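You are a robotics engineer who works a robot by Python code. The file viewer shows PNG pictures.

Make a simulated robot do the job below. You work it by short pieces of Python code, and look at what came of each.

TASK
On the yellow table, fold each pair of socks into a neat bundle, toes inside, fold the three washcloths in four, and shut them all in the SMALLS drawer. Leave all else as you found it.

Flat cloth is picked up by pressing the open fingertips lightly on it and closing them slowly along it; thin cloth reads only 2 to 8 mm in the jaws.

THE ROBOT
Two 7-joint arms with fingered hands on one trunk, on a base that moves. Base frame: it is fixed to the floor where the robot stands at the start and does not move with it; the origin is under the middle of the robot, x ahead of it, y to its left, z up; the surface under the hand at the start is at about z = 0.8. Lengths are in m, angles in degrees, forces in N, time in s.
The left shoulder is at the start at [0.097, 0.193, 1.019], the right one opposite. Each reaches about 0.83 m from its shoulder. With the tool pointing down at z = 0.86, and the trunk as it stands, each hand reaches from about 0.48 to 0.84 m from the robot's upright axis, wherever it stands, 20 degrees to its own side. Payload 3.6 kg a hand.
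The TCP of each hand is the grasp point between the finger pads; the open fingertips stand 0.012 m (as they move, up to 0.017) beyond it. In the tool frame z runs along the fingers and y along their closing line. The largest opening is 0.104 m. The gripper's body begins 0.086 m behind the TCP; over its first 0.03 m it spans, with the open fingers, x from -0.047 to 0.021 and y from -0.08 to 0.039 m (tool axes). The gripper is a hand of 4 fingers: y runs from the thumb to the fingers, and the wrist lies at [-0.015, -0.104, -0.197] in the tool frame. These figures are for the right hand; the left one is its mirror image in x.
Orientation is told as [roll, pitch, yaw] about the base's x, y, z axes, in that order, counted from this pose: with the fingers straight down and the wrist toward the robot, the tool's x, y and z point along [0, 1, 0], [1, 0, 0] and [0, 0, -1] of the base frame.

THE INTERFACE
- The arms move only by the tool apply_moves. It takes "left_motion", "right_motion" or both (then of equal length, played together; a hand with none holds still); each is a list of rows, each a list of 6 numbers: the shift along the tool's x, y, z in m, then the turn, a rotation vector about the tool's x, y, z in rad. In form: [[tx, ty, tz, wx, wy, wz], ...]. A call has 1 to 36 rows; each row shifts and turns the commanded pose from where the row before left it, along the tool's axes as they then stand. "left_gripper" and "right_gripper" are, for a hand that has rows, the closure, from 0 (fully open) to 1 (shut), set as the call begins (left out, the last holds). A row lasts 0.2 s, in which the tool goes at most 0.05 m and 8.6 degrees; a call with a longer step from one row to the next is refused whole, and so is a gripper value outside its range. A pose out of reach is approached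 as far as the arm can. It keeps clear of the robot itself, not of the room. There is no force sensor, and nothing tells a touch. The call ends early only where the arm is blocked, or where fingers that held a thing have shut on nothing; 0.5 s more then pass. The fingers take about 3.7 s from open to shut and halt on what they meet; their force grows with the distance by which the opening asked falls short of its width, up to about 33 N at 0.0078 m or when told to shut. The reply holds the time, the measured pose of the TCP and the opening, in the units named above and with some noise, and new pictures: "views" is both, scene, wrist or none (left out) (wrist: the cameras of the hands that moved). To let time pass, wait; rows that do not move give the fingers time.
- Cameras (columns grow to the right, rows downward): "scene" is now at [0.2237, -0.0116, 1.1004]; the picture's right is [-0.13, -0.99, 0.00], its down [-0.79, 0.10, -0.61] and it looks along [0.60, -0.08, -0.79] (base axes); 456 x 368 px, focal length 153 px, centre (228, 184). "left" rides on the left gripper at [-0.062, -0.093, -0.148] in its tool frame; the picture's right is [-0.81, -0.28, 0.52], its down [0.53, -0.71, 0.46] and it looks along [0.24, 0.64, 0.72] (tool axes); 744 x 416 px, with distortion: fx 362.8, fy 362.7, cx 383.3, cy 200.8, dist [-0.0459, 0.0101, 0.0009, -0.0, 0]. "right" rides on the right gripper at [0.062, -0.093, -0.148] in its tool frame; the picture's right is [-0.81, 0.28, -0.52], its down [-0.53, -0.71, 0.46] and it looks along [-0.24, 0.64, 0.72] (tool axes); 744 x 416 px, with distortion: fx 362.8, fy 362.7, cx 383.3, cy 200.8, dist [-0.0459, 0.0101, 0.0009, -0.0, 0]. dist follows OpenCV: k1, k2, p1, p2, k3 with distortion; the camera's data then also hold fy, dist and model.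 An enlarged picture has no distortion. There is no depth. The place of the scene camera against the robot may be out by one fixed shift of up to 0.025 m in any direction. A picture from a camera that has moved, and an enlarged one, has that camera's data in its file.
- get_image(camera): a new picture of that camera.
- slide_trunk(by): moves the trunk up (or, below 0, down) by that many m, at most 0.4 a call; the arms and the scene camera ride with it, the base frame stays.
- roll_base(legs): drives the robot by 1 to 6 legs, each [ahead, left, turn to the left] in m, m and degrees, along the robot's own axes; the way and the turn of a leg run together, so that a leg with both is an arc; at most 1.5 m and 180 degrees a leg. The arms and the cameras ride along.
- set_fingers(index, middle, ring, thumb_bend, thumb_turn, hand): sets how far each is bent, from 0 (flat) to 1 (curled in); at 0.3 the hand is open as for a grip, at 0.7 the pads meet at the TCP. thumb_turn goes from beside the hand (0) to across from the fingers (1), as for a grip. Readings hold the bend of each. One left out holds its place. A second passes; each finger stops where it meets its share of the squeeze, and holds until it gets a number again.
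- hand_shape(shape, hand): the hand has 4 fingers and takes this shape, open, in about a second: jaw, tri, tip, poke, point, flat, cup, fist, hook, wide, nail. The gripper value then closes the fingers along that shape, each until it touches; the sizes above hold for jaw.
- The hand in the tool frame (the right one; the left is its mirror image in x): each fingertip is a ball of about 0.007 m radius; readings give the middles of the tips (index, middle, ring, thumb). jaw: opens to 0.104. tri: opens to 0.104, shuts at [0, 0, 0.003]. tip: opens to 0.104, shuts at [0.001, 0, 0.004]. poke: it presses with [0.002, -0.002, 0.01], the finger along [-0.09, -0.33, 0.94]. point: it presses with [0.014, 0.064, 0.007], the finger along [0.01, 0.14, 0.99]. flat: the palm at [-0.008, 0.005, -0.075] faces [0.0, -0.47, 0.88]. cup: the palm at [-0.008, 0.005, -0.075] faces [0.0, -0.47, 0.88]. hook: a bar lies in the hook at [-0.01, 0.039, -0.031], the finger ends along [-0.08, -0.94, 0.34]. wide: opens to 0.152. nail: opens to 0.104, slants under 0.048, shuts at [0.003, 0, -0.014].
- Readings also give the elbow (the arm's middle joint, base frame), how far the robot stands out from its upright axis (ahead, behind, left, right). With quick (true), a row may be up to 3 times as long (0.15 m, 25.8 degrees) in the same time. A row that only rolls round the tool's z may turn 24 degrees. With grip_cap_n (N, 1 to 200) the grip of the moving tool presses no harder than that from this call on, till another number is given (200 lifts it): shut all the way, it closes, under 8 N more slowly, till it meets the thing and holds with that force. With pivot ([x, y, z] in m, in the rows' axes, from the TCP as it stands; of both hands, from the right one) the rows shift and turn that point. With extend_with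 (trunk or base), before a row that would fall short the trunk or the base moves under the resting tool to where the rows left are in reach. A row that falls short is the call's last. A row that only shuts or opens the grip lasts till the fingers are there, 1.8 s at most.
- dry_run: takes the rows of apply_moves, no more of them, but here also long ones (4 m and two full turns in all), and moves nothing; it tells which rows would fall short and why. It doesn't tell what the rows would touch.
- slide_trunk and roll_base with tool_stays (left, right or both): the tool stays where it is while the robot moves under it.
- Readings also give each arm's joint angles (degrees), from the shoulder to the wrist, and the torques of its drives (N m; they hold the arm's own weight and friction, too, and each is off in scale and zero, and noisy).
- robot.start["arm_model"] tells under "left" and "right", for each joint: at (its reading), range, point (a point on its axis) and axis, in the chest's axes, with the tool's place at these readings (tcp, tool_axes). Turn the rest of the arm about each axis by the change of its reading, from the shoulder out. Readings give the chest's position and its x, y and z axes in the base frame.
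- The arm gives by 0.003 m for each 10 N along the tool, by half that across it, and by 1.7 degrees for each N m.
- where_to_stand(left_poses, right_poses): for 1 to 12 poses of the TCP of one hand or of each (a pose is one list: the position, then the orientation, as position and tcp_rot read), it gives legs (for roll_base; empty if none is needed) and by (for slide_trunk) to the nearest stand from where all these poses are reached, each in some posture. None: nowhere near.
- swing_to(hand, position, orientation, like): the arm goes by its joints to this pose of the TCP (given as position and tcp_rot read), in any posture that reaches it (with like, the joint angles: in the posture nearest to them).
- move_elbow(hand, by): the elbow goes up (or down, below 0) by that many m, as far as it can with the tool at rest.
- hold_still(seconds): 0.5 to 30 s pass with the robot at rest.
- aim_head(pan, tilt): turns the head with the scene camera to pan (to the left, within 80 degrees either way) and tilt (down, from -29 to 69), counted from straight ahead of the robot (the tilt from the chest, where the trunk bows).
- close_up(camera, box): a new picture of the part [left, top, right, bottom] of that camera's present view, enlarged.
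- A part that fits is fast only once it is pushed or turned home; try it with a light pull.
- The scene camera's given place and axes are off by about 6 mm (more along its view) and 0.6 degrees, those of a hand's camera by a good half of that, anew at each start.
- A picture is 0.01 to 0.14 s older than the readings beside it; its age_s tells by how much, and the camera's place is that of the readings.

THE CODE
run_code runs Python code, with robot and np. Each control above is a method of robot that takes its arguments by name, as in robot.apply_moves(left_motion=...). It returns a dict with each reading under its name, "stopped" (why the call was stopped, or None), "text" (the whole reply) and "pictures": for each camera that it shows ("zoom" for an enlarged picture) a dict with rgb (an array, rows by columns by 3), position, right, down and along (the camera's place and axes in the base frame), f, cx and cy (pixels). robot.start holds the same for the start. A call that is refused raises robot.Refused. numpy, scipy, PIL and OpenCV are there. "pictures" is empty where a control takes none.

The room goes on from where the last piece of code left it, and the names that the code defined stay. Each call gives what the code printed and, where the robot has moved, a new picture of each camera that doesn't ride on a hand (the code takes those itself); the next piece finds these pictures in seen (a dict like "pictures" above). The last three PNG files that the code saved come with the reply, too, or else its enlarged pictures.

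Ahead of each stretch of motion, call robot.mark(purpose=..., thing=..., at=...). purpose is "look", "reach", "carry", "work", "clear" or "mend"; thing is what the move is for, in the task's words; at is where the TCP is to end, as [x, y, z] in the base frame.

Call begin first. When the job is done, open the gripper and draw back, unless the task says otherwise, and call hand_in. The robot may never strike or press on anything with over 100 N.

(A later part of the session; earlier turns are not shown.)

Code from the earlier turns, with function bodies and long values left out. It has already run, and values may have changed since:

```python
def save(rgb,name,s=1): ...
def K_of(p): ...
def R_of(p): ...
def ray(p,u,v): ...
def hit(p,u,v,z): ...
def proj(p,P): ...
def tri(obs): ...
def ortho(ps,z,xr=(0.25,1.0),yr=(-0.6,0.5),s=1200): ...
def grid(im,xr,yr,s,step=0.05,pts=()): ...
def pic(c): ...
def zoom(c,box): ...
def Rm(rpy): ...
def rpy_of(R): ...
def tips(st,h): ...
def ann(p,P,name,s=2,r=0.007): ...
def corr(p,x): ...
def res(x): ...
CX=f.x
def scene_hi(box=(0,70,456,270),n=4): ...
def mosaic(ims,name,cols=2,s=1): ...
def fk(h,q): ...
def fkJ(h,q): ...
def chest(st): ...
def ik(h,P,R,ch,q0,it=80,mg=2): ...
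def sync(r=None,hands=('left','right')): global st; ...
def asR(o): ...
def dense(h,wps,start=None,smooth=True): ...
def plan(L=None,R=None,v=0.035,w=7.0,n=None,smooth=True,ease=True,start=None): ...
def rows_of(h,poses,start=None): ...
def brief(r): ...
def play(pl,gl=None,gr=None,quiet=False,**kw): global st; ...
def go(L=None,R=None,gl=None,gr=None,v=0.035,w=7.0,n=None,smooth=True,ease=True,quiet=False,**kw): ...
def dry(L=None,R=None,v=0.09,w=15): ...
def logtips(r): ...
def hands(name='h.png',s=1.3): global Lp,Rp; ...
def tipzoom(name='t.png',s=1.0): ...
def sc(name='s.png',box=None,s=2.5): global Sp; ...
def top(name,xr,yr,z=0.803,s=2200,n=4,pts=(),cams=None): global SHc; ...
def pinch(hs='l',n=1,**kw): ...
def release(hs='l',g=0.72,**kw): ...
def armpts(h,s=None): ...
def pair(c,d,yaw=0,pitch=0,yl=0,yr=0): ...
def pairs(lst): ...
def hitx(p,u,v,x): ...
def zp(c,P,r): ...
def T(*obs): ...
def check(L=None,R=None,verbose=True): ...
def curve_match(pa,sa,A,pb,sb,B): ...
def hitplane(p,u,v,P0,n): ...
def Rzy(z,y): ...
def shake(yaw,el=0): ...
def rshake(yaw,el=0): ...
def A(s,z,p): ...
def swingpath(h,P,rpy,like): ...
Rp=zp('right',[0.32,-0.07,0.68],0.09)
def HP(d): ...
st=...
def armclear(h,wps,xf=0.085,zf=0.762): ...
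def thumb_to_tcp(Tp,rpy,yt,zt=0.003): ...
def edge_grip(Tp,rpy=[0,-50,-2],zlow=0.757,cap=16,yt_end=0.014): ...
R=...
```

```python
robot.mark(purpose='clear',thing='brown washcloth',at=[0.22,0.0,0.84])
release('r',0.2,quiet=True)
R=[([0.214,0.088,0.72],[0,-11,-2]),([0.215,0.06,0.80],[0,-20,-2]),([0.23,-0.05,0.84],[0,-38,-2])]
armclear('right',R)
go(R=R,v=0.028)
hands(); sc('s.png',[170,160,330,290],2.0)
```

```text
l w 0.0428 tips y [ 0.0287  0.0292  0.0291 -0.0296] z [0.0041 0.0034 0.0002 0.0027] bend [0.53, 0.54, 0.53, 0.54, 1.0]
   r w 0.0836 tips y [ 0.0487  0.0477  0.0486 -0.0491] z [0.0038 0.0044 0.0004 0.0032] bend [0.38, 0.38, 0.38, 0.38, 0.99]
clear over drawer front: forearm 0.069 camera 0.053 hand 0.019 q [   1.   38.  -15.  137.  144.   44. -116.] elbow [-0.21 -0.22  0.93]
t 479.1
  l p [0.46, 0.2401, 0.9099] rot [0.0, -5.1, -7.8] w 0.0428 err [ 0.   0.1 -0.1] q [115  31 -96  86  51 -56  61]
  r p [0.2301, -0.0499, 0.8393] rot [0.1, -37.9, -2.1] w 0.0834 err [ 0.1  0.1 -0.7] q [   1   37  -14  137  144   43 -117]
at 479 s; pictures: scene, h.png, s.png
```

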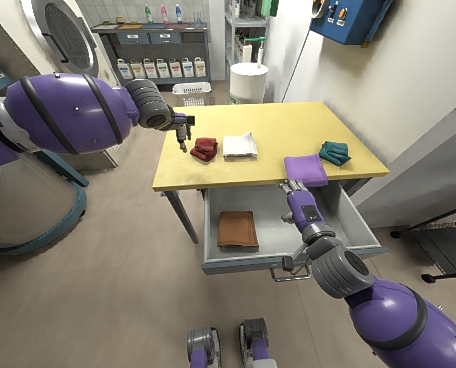

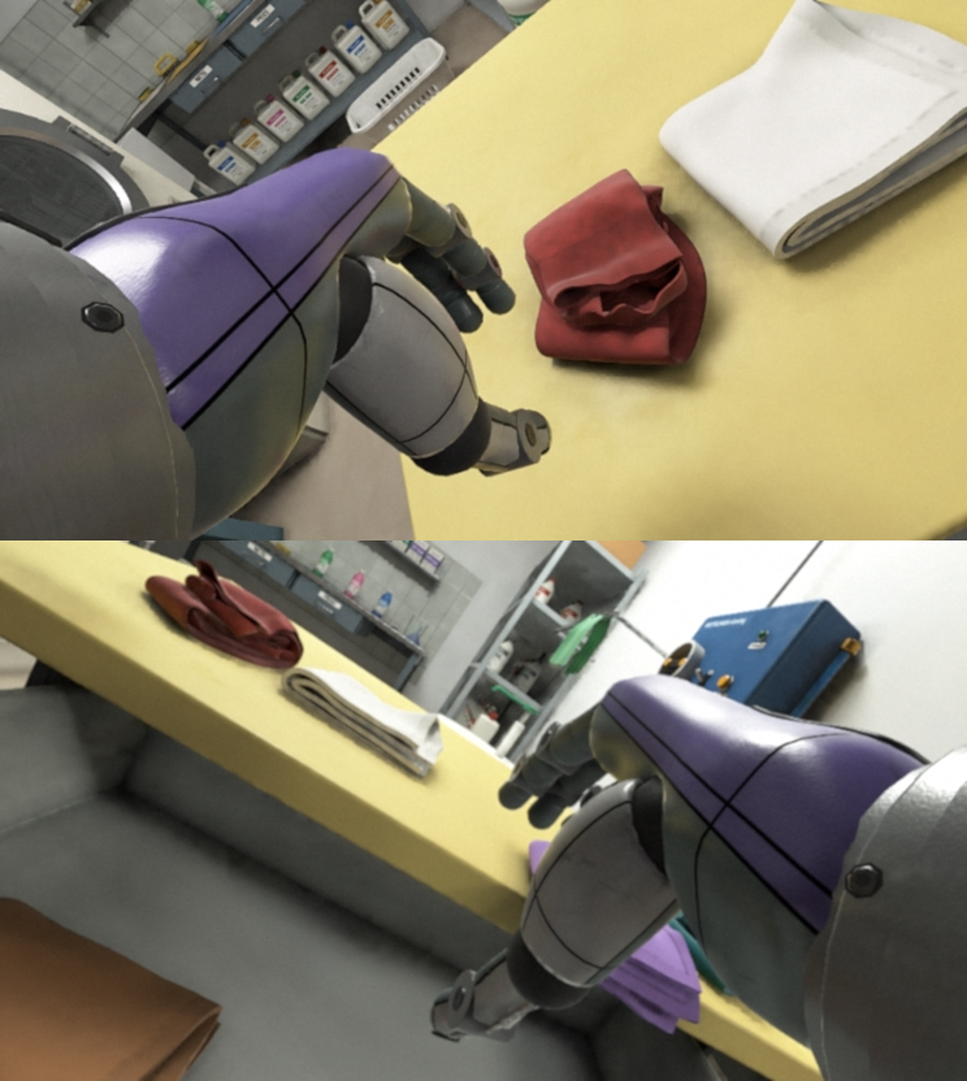

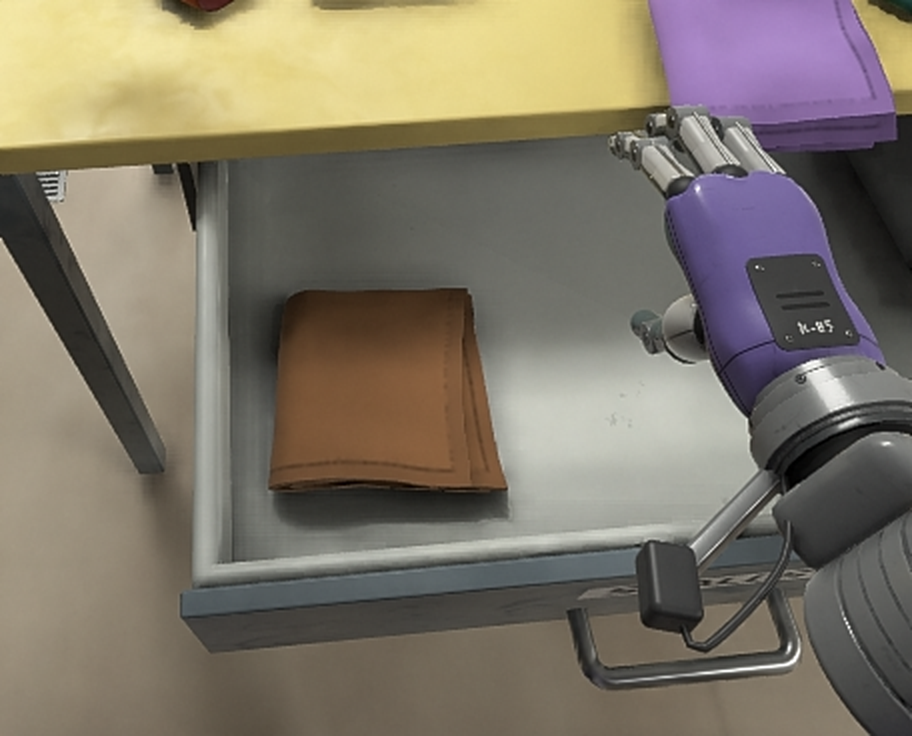

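```python
Z=corr(zoom('scene',[205,200,275,257]),CX); save(Z['rgb'],'z.png',2.0)
print('brown',[hit(Sp,u/2,v/2,0.668).round(3) for u,v in [(270,488),(507,490),(468,289),(290,295)]])
robot.mark(purpose='reach',thing='purple washcloth',at=[0.255,-0.183,0.805])
R=[([0.24,-0.14,0.825],[0,-46,-3]),([0.258,-0.183,0.805],[0,-50,-3])]
r=dry(R=R+[([0.368,-0.187,0.803],[0,-50,-3])],v=0.03,w=6); armclear('right',R+[([0.368,-0.187,0.803],[0,-50,-3])])
go(R=R,v=0.028,gr=0.03); print(st['right_elbow'])
hands(); sc('s.png',[250,130,380,235],2.0)
```

```text
brown [array([0.165, 0.169, 0.668]), array([0.145, 0.017, 0.668]), array([0.288, 0.012, 0.668]), array([0.299, 0.143, 0.668])]
9 rows: every row is in reach
right fingertips at the last pose, as now bent (base frame): [[0.403, -0.183, 0.837], [0.402, -0.2, 0.837], [0.398, -0.217, 0.84], [0.339, -0.186, 0.763]]
clear over drawer front: forearm 0.038 camera 0.042 hand 0.037 q [ 19.  29.   2.  96. 124.   5. -95.] elbow [-0.14 -0.19  0.89]
t 480.8
  l p [0.4601, 0.2401, 0.9102] rot [0.0, -5.1, -7.8] w 0.0428 err [0.1 0.1 0.2] q [115  31 -96  86  51 -56  61]
  r p [0.2584, -0.1832, 0.8045] rot [-0.4, -50.0, -2.8] w 0.0957 err [ 0.4 -0.2 -0.5] q [  -1   20   15  112  126   -2 -101]
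[-0.244, -0.147, 0.896]
at 481 s; pictures: scene, z.png, h.png, s.png
```

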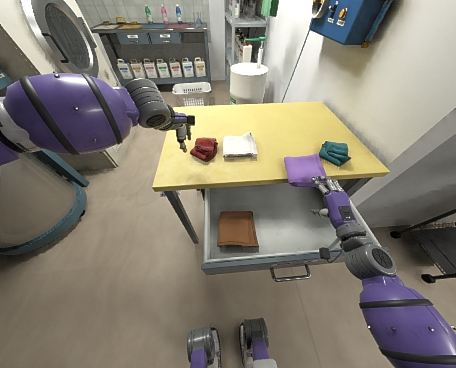

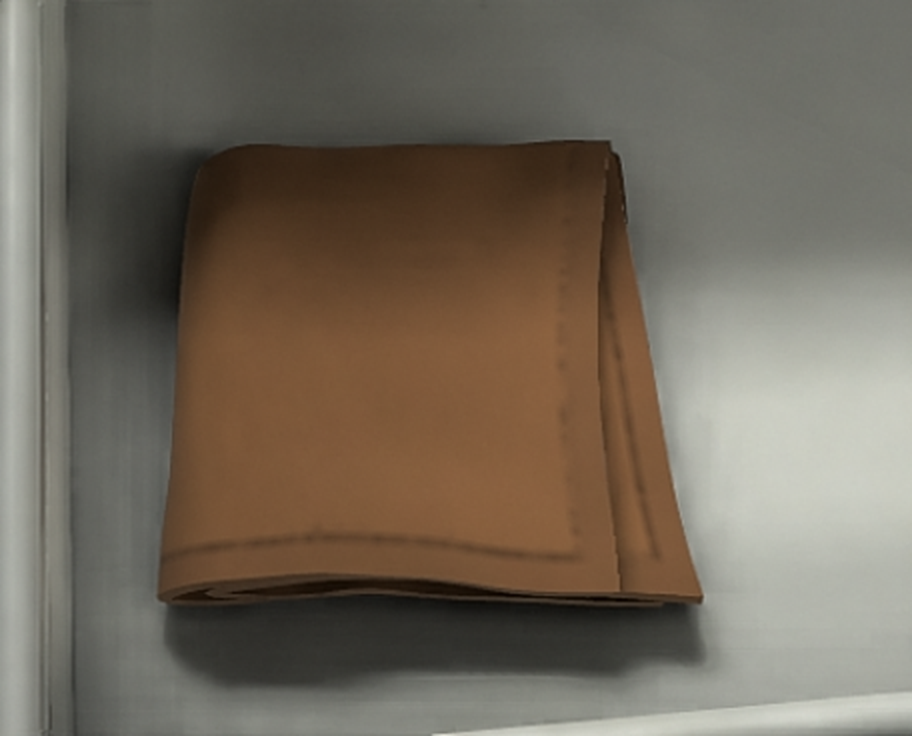

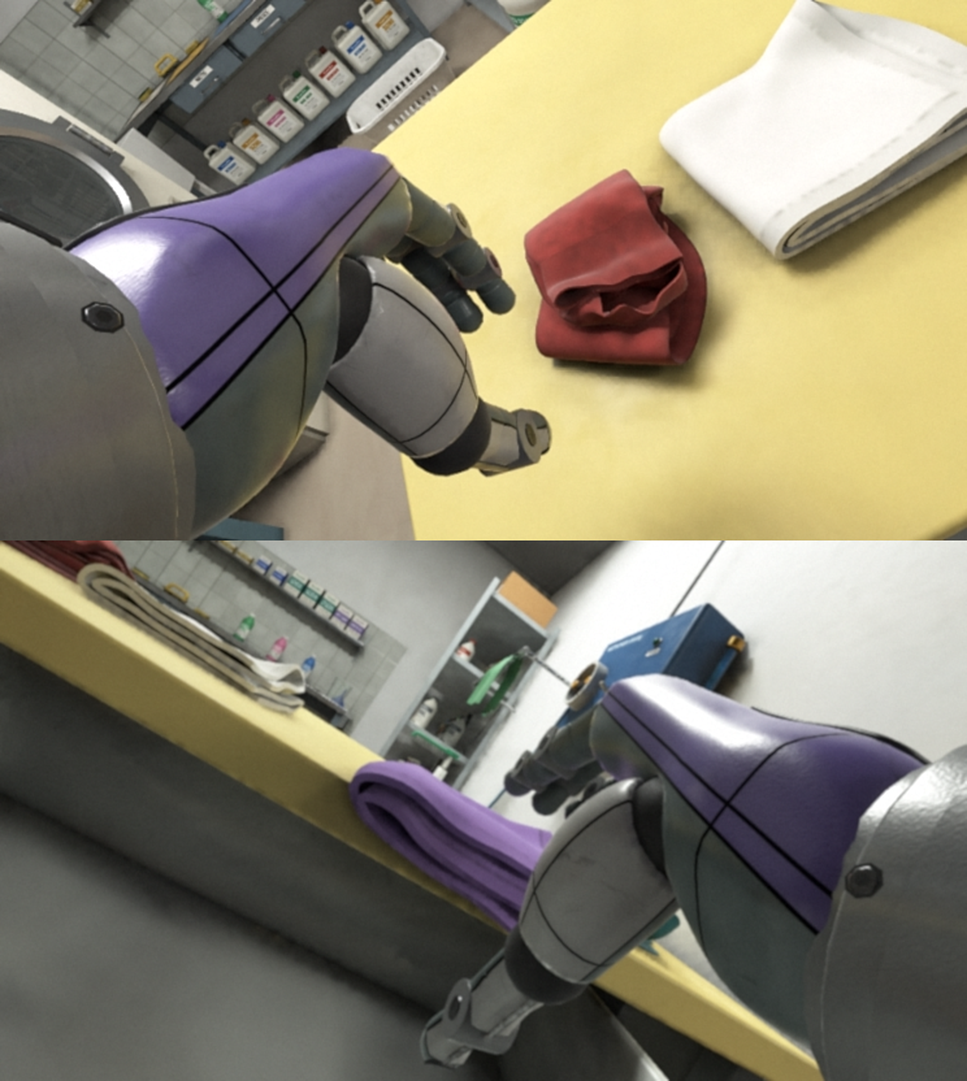

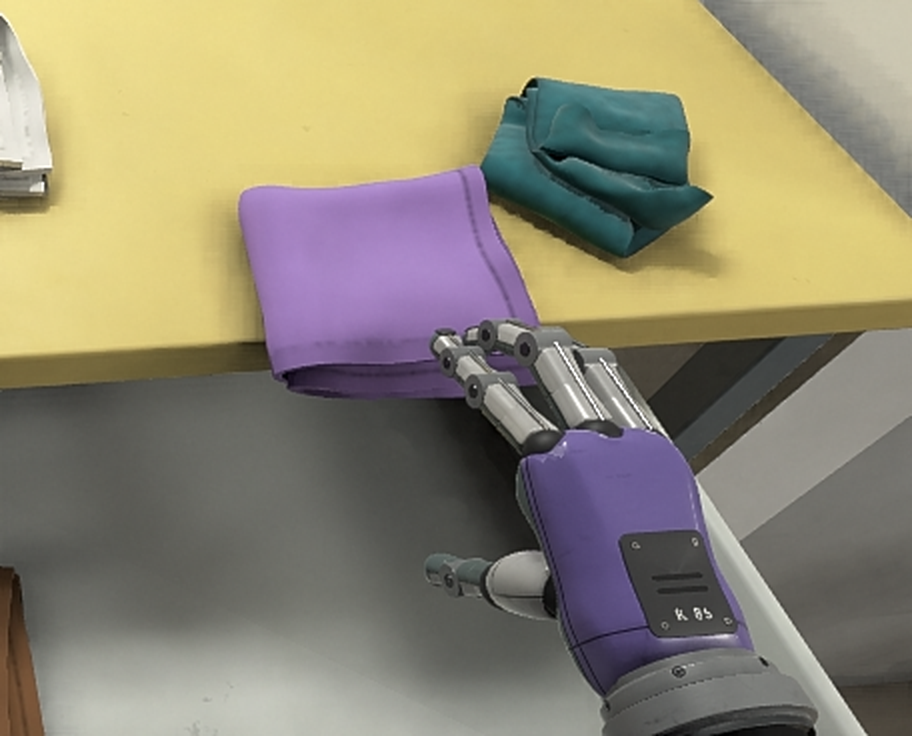

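```python
Wr=zp('right',[0.32,-0.17,0.795],0.07); im=np.clip((Wr['rgb'].astype(float)/255)**0.6*280,0,255).astype(np.uint8); save(im,'w.png',1.6)
Z=zp('scene',[0.32,-0.17,0.795],0.10); im=np.clip((Z['rgb'].astype(float)/255)**0.6*280,0,255).astype(np.uint8); save(im,'z.png',2.2)
```

```text
at 481 s; pictures: w.png, z.png
```

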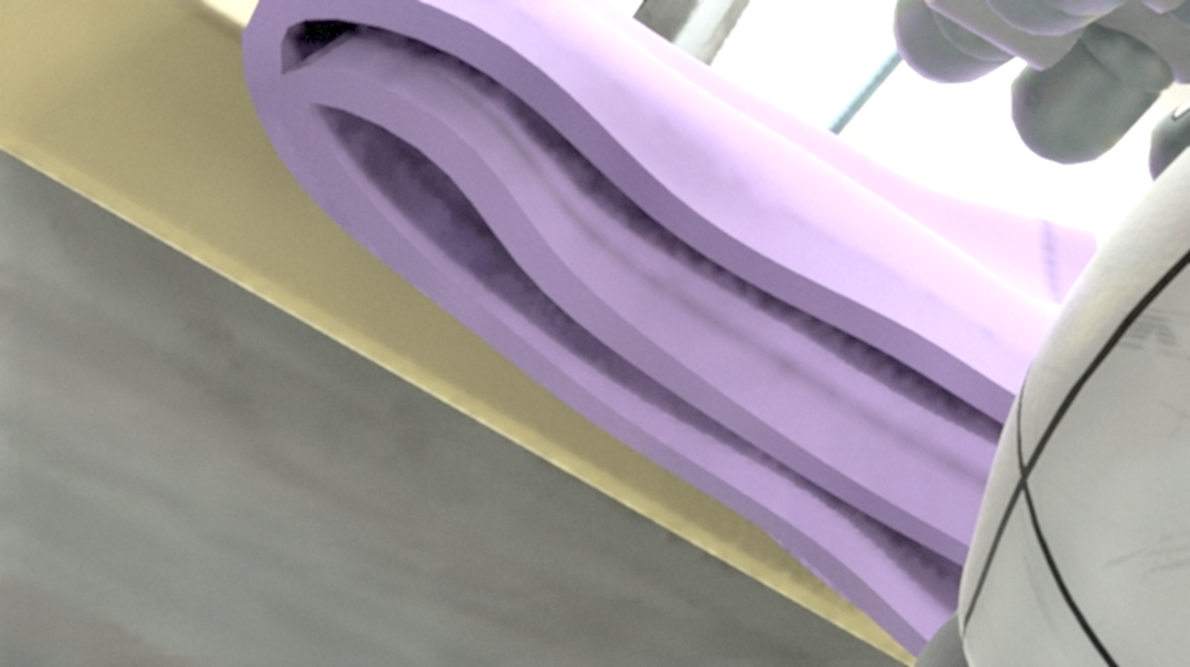

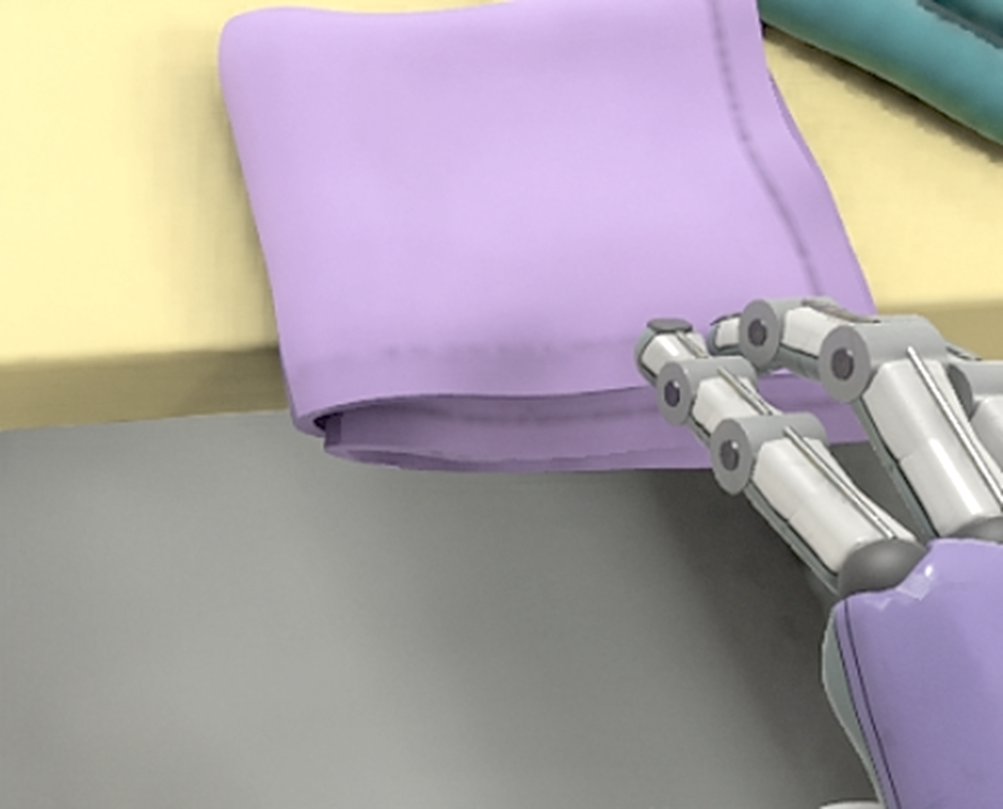

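```python
rg=[0,-50,-3]; Rr=Rm(rg)
def f2tcp(F,yt=0.055): return list(np.array(F)-Rr@np.array([0,yt,0.003]))
print(np.array(st['right_fingertips']))
R1=[(f2tcp([0.385,-0.185,0.842]),rg),(f2tcp([0.39,-0.185,0.8215]),rg)]
armclear('right',R1+[f2tcp([0.37,-0.184,0.8215])])
robot.mark(purpose='work',thing='purple washcloth',at=f2tcp([0.37,-0.184,0.8215]))
go(R=R1,v=0.02,quiet=True); print(tips(st,'right').round(3))
go(R=[f2tcp([0.369,-0.184,0.8215])],v=0.008)
go(R=[f2tcp([0.372,-0.184,0.835])],v=0.012,quiet=True)
hands(); sc('s.png',[250,130,380,235],2.0)
```

```text
[[ 0.0061  0.0571  0.0034]
 [-0.0114  0.0575  0.0042]
 [-0.0278  0.0582  0.0012]
 [-0.0005 -0.0578  0.0012]]
clear over drawer front: forearm 0.017 camera 0.043 hand 0.022 q [  14.   20.   10.   98.  124.   -3. -102.] elbow [-0.17 -0.15  0.87]
[[ 0.392 -0.179  0.822]
 [ 0.391 -0.195  0.823]
 [ 0.388 -0.213  0.827]
 [ 0.316 -0.182  0.736]]
t 483.9
  l p [0.46, 0.2401, 0.9103] rot [0.0, -5.1, -7.8] w 0.0428 err [0.  0.1 0.3] q [115  31 -96  86  51 -56  61]
  r p [0.3318, -0.182, 0.7814] rot [-0.4, -50.0, -2.9] w 0.0954 err [0.4 0.  0.1] q [ 14  20  10  98 120  -3 -98]
at 486 s; pictures: scene, h.png, s.png
```

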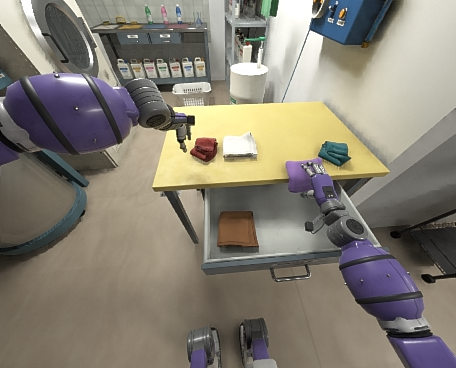

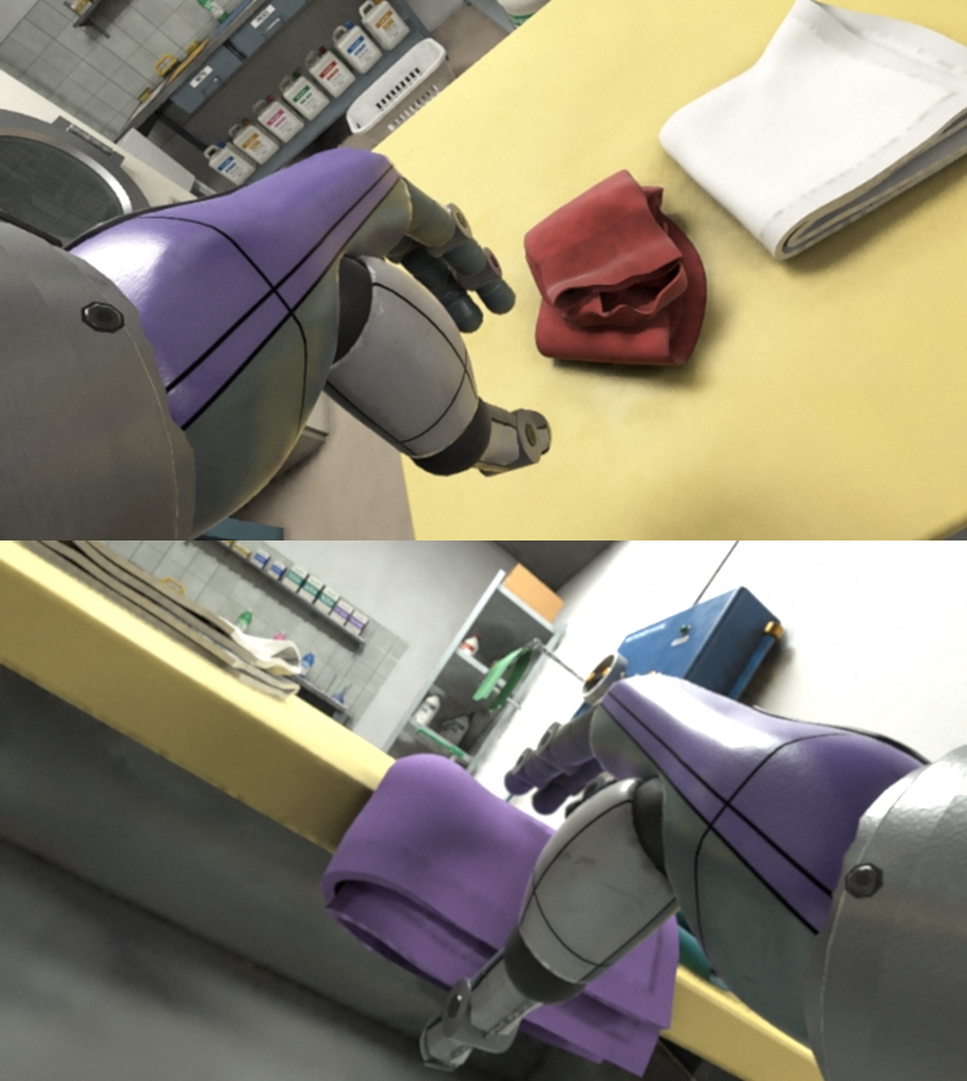

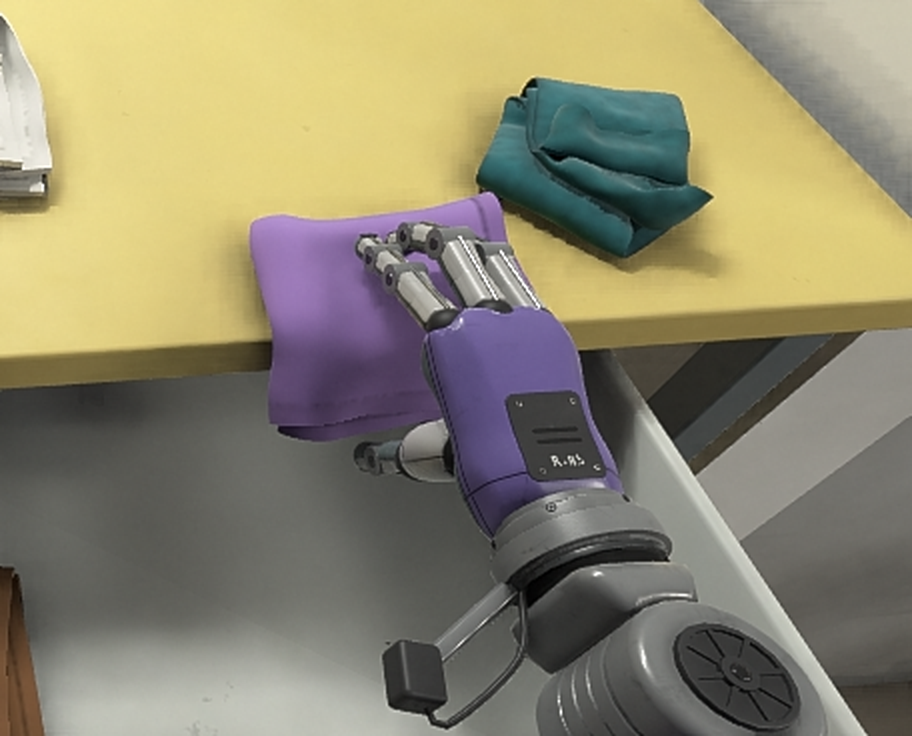

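```python
print('topL',T((Rp,1.3,325,882-540),(Sp,2,270,421)),'l3',T((Rp,1.3,395,965-540),(Sp,2,310,438)))
for x in (0.305,0.315): print([hitx(Rp,u/1.3,(v-540)/1.3,x).round(3) for u,v in [(395,965),(445,988),(600,1062),(641,1075)]])
print(tips(st,'right').round(3))
rg=[0,-47,-3]
armclear('right',[(list(thumb_to_tcp([0.30,-0.185,0.728],rg,0.058)),rg),list(thumb_to_tcp([0.335,-0.187,0.728],rg,0.058))])
```

```text
topL (array([ 0.308, -0.122,  0.773]), array([1.9, 1.9])) l3 (array([ 0.301, -0.149,  0.762]), array([4.8, 4.8]))
[array([ 0.305, -0.154,  0.763]), array([ 0.305, -0.172,  0.763]), array([ 0.305, -0.24 ,  0.764]), array([ 0.305, -0.26 ,  0.766])]
[array([ 0.315, -0.157,  0.759]), array([ 0.315, -0.177,  0.759]), array([ 0.315, -0.249,  0.76 ]), array([ 0.315, -0.271,  0.762])]
[[ 0.374 -0.178  0.834]
 [ 0.373 -0.195  0.834]
 [ 0.371 -0.212  0.839]
 [ 0.298 -0.181  0.749]]
clear over drawer front: forearm 0.021 camera 0.058 hand 0.028 q [ 22.  28.   1.  91. 123.   3. -95.] elbow [-0.13 -0.18  0.89]
at 486 s; pictures: none, as the robot has not moved
```

```python
robot.mark(purpose='reach',thing='purple washcloth',at=[0.335,-0.185,0.817])
st=robot.set_fingers(index=0.12,middle=0.12,ring=0.12,hand='right'); print(st['right_fingertips'],tips(st,'right').round(3))
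TT=lambda x,z,y=-0.186: list(thumb_to_tcp([x,y,z],rg,0.058,0.0012))
ft=np.array(st['right_fingertips']); print('fingers at low',(np.array(TT(0.335,0.729))+ft@Rm(rg).T).round(3))
```

```text
[[0.0094, 0.0828, -0.0096], [-0.0107, 0.0831, -0.0028], [-0.0295, 0.0831, -0.0104], [-0.0005, -0.0578, 0.0012]] [[ 0.381 -0.175  0.863]
 [ 0.385 -0.195  0.859]
 [ 0.379 -0.214  0.864]
 [ 0.298 -0.181  0.749]]
fingers at low [[ 0.423 -0.181  0.839]
 [ 0.428 -0.202  0.835]
 [ 0.421 -0.22   0.84 ]
 [ 0.335 -0.187  0.729]]
at 487 s; pictures: scene
```

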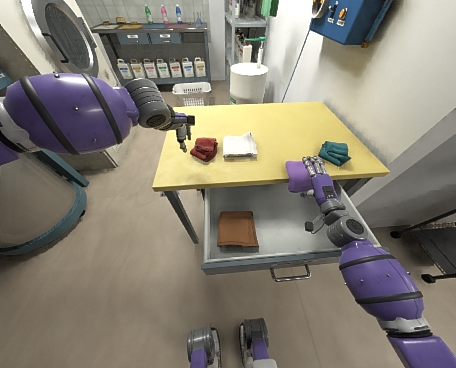

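```python
go(R=[(TT(0.303,0.734),rg),TT(0.334,0.732)],v=0.014,quiet=True)
go(R=[TT(0.328,0.754),TT(0.317,0.775),TT(0.317,0.792)],v=0.014)
print(tips(st,'right').round(3))
Wr=zoom('right',[230,190,550,416]); im=np.clip((Wr['rgb'].astype(float)/255)**0.6*280,0,255).astype(np.uint8); save(im,'w.png',1.5)
sc('s.png',[250,130,380,235],2.0)
```

```text
t 490.3
  l p [0.4601, 0.2401, 0.9103] rot [0.0, -5.1, -7.8] w 0.0428 err [0.1 0.1 0.3] q [115  31 -96  86  51 -56  61]
  r p [0.3555, -0.1879, 0.8343] rot [0.0, -47.1, -3.1] w 0.1272 err [-0.1  0.1 -0.9] q [ 17  44  -6 106 137  19 -94]
[[ 0.404 -0.182  0.902]
 [ 0.412 -0.202  0.903]
 [ 0.402 -0.221  0.904]
 [ 0.317 -0.186  0.791]]
at 490 s; pictures: scene, w.png, s.png
```

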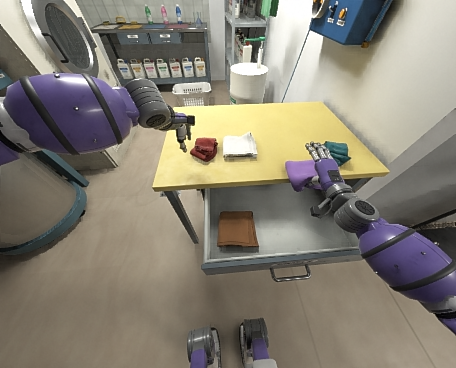

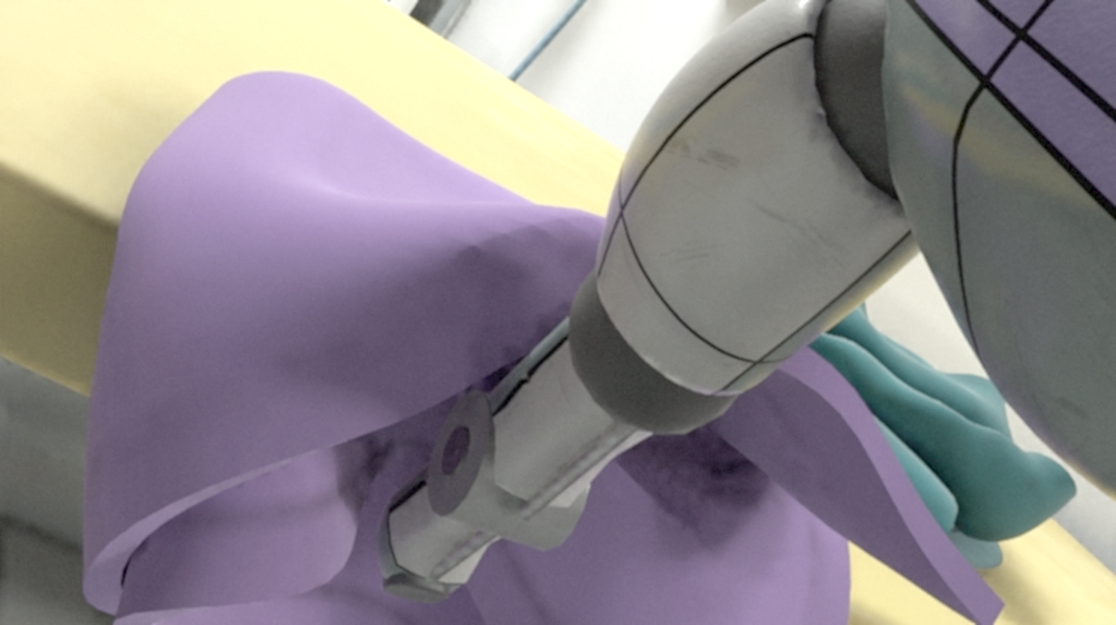

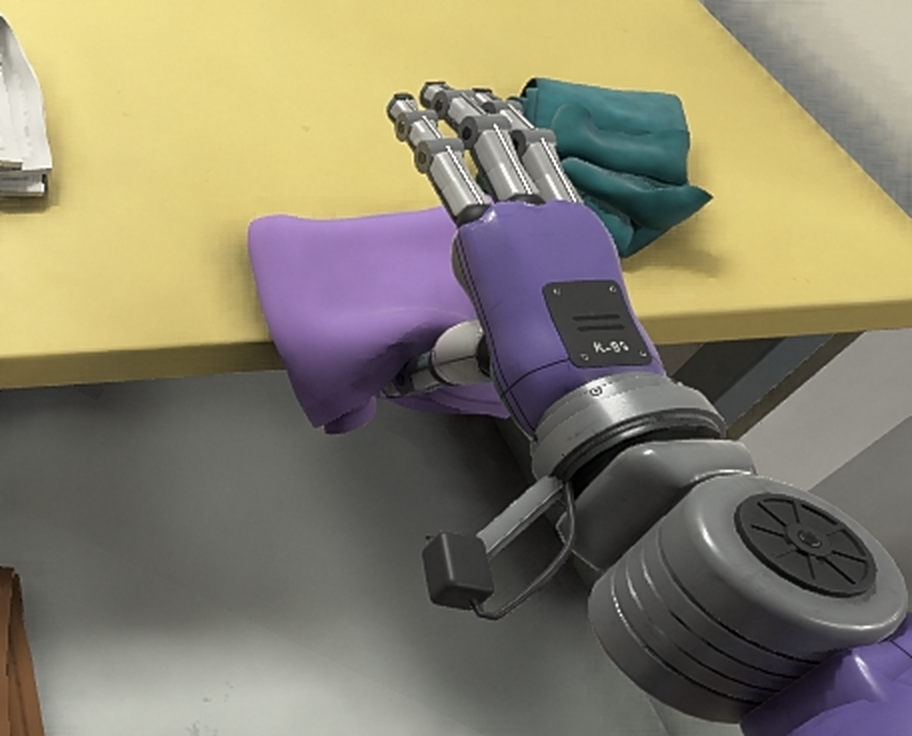

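```python
Rp=pic('right'); im=np.clip((Rp['rgb'].astype(float)/255)**0.6*280,0,255).astype(np.uint8); save(im,'w.png',1.6)
Z=zp('scene',[0.32,-0.18,0.79],0.09); im=np.clip((Z['rgb'].astype(float)/255)**0.6*280,0,255).astype(np.uint8); save(im,'z.png',2.2)
```

```text
at 490 s; pictures: w.png, z.png
```

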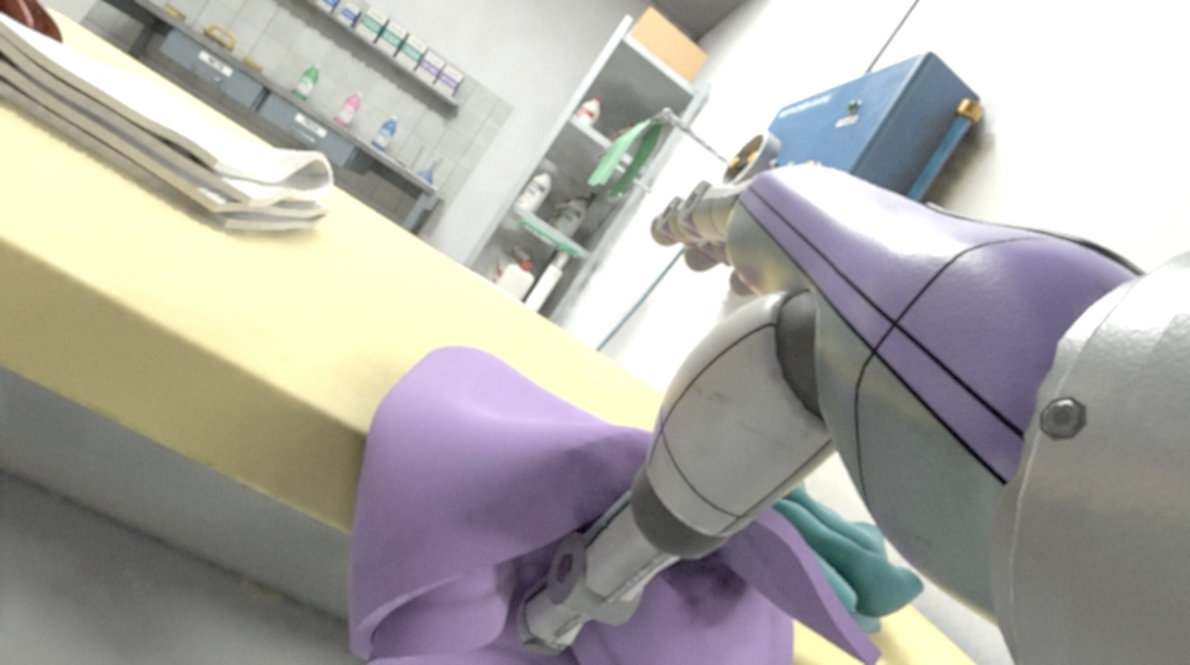

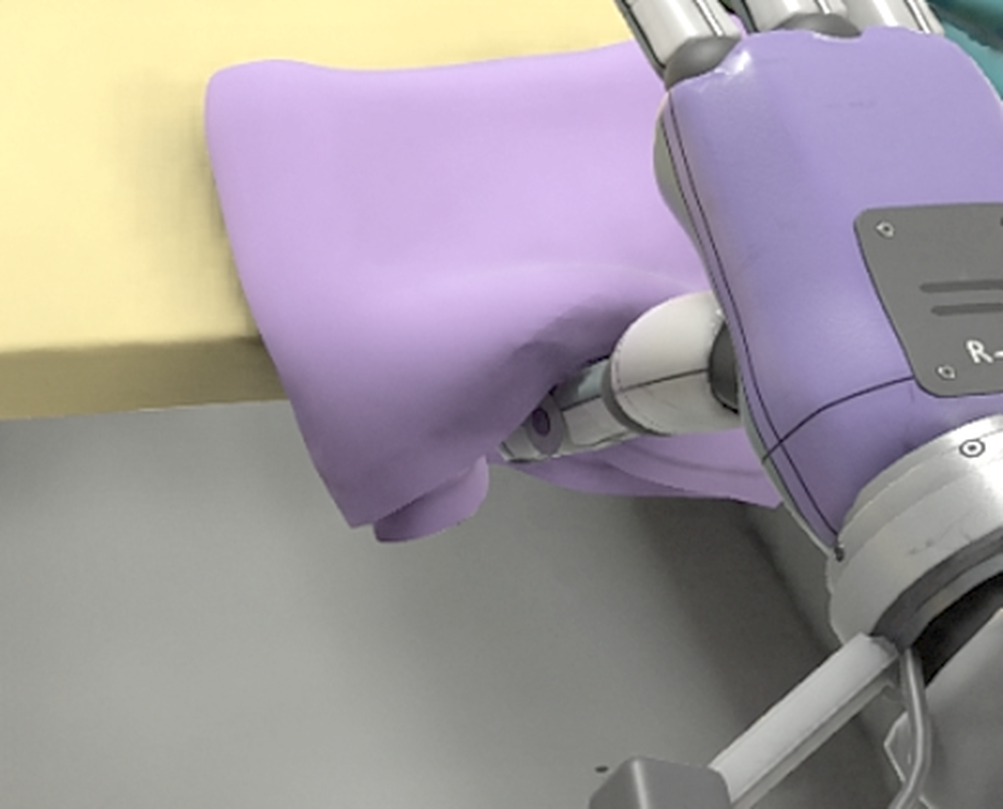

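```python
robot.mark(purpose='mend',thing='purple washcloth',at=[0.34,-0.185,0.80])
go(R=[TT(0.29,0.775),TT(0.275,0.77)],v=0.015,quiet=True)
rp=[0,-25,-3]; Rr=Rm(rp)
R=[(f2tcp([0.368,-0.185,0.85],0.057),rp)]
go(R=R,v=0.02,w=6,gr=0.03,quiet=True)
Wr=pic('right'); im=np.clip((Wr['rgb'].astype(float)/255)**0.6*280,0,255).astype(np.uint8); save(im,'w.png',1.4)
sc('s.png',[250,130,380,235],2.0); print(tips(st,'right').round(3))
```

```text
[[ 0.368 -0.178  0.849]
 [ 0.368 -0.196  0.848]
 [ 0.365 -0.212  0.853]
 [ 0.263 -0.18   0.802]]
at 496 s; pictures: scene, w.png, s.png
```

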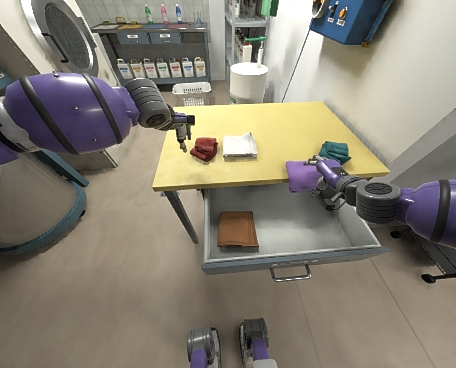

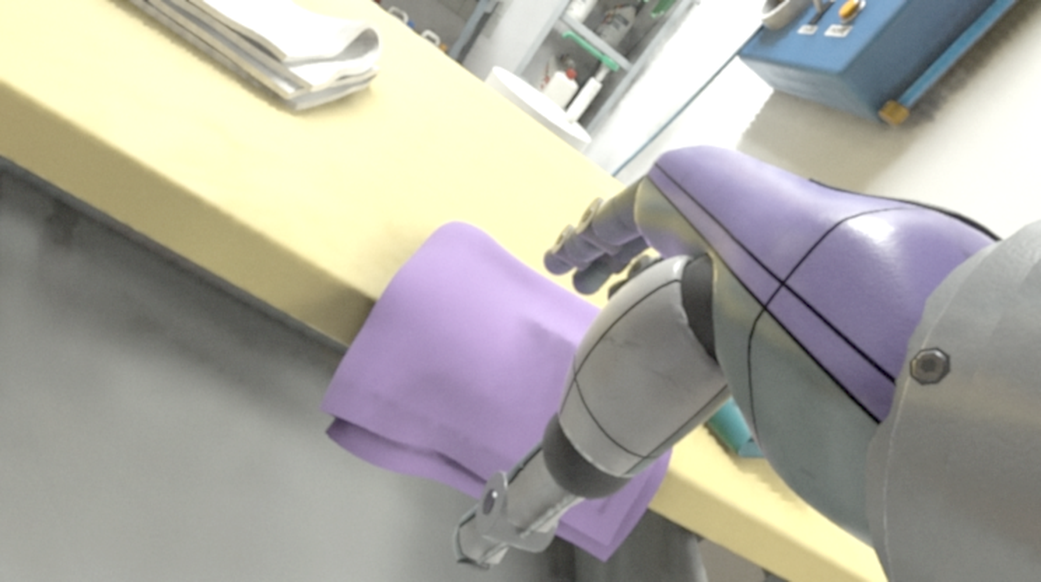

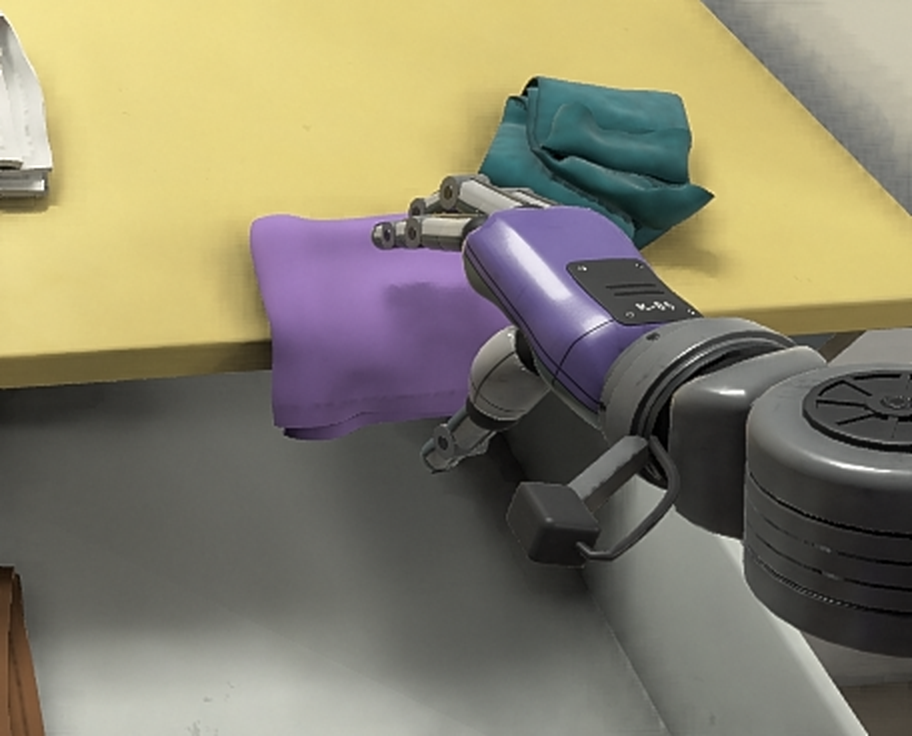

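```python
rg=[0,-42,-3]
armclear('right',[([0.275,-0.185,0.765],rg),[0.275,-0.185,0.752],[0.34,-0.187,0.752]])
go(R=[([0.28,-0.185,0.81],[0,-33,-3]),([0.272,-0.185,0.757],rg)],v=0.022,w=6,quiet=True)
st=robot.set_fingers(index=0.03,middle=0.03,ring=0.03,thumb_bend=0.66,hand='right'); print(st['right_fingertips'],st['right_bend'],tips(st,'right').round(3))
Wr=pic('right'); im=np.clip((Wr['rgb'].astype(float)/255)**0.6*280,0,255).astype(np.uint8); save(im,'w.png',1.4)
sc('s.png',[250,140,380,245],2.0)
```

```text
clear over drawer front: forearm 0.017 camera 0.017 hand 0.013 q [  80.   65. -108.   95.  125.   57.  -37.] elbow [-0.01 -0.3   1.06]
[[0.0094, 0.0694, -0.0017], [-0.0112, 0.0791, -0.0041], [-0.0308, 0.0843, -0.0126], [0.0061, -0.013, 0.0037]] [0.21, 0.18, 0.12, 0.66, 0.97] [[ 0.322 -0.178  0.805]
 [ 0.326 -0.199  0.813]
 [ 0.324 -0.218  0.823]
 [ 0.264 -0.178  0.745]]
at 500 s; pictures: scene, w.png, s.png
```

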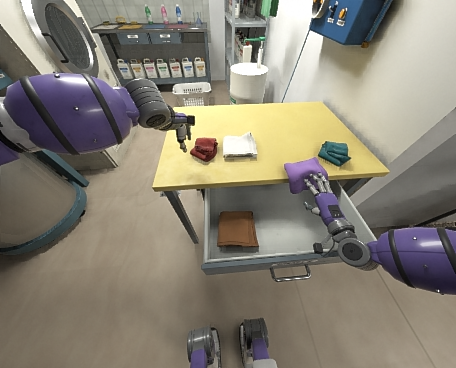

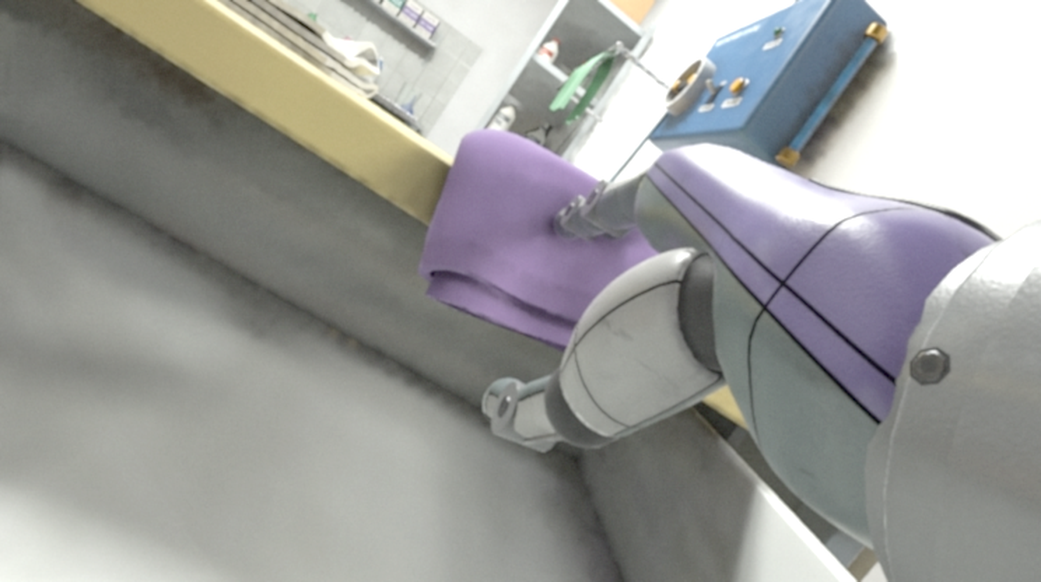

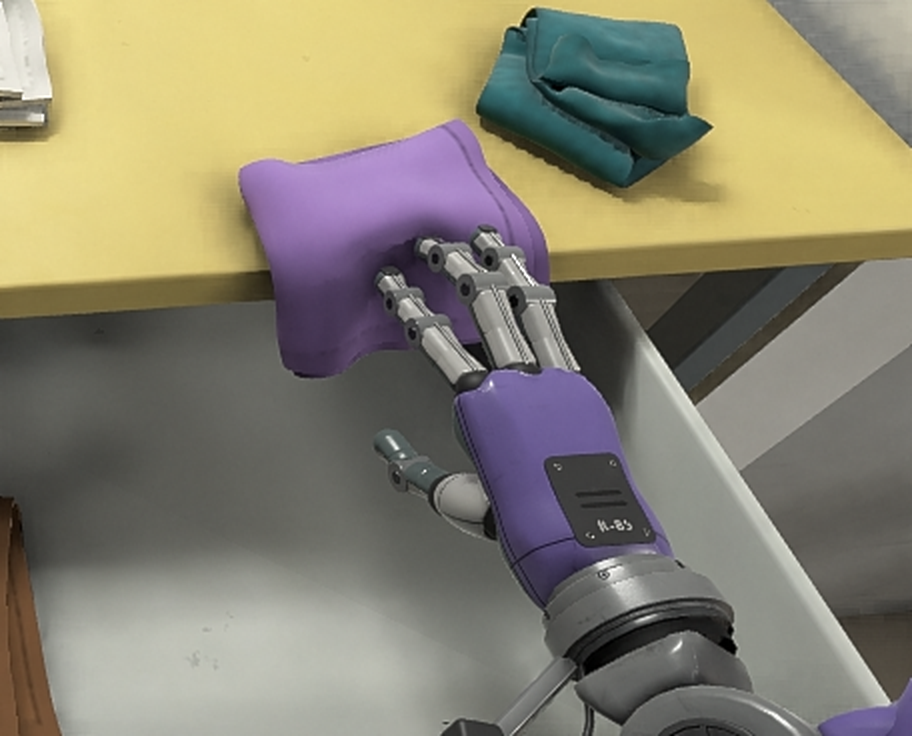

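```python
go(R=[[0.243,-0.185,0.765]],v=0.015,quiet=True)
st=robot.set_fingers(index=0.0,middle=0.0,ring=0.0,hand='right'); print(st['right_fingertips'],st['right_bend'],tips(st,'right').round(3)); brief(st)
Rp=pic('right'); im=np.clip((Rp['rgb'].astype(float)/255)**0.6*280,0,255).astype(np.uint8); save(im,'w.png',1.4)
sc('s.png',[250,140,380,245],2.0)
```

```text
[[0.0108, 0.0798, -0.0083], [-0.0112, 0.1057, -0.0187], [-0.0338, 0.0988, -0.0248], [0.0047, -0.0327, 0.0068]] [0.13, 0.0, 0.0, 0.32, 0.98] [[ 0.297 -0.177  0.824]
 [ 0.308 -0.199  0.849]
 [ 0.298 -0.221  0.849]
 [ 0.224 -0.179  0.737]]
t 502.9
  l p [0.46, 0.24, 0.9103] rot [0.0, -5.1, -7.8] w 0.0428 err [0.  0.  0.3] q [115  31 -96  86  51 -56  61]
  r p [0.243, -0.1847, 0.764] rot [0.0, -42.0, -2.8] w 0.0993 err [ 0.   0.3 -1. ] q [  75   75 -114  111  118   67  -38]
at 503 s; pictures: scene, w.png, s.png
```

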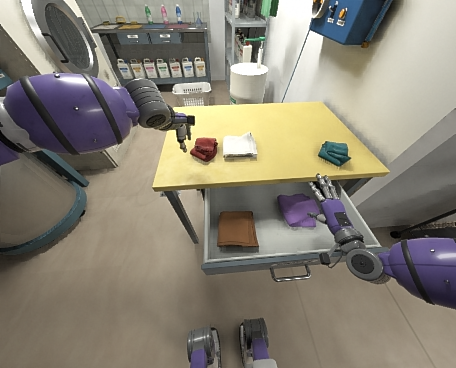

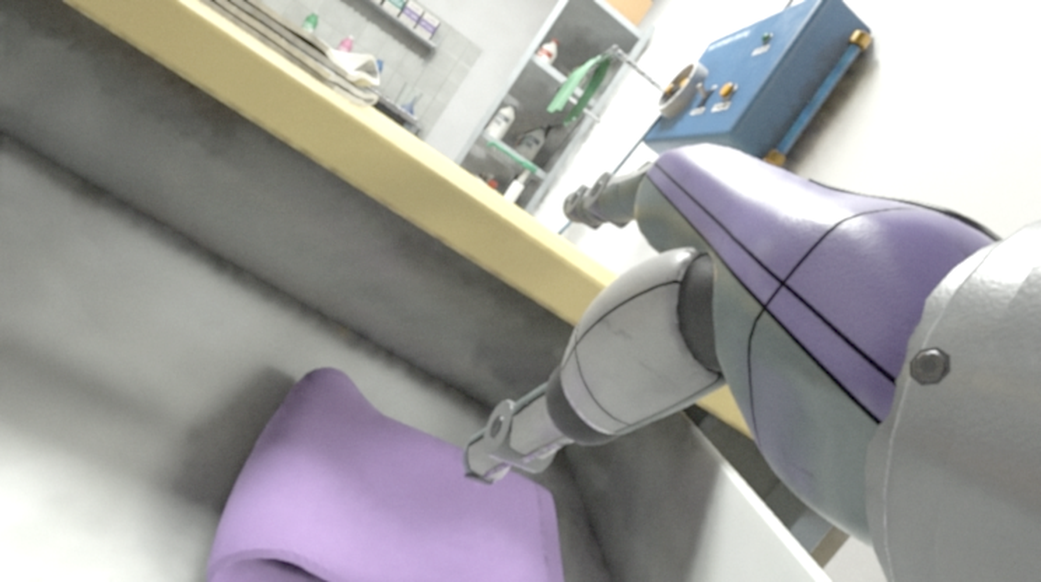

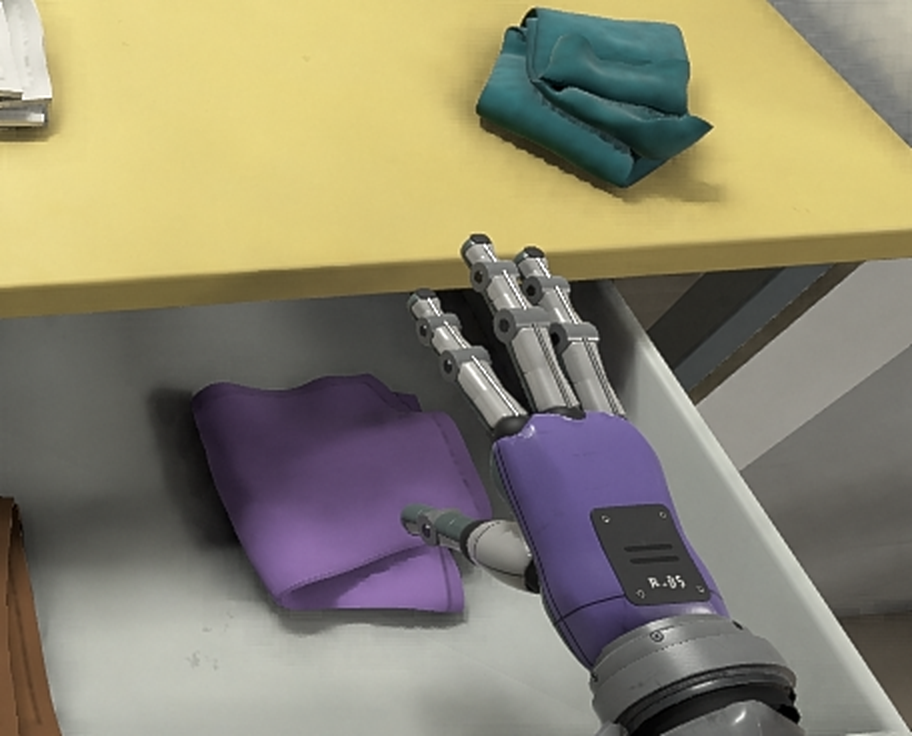

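```python
Z=zp('scene',[0.27,-0.2,0.66],0.13); im=np.clip((Z['rgb'].astype(float)/255)**0.6*290,0,255).astype(np.uint8); save(im,'z.png',2.4)
Wr=zoom('right',[120,230,460,416]); im=np.clip((Wr['rgb'].astype(float)/255)**0.7*280,0,255).astype(np.uint8); save(im,'w.png',1.5)
top('top.png',(0.08,0.45),(-0.38,0.22),z=0.66,s=2000)
```

```text
at 503 s; pictures: z.png, w.png, top.png
```

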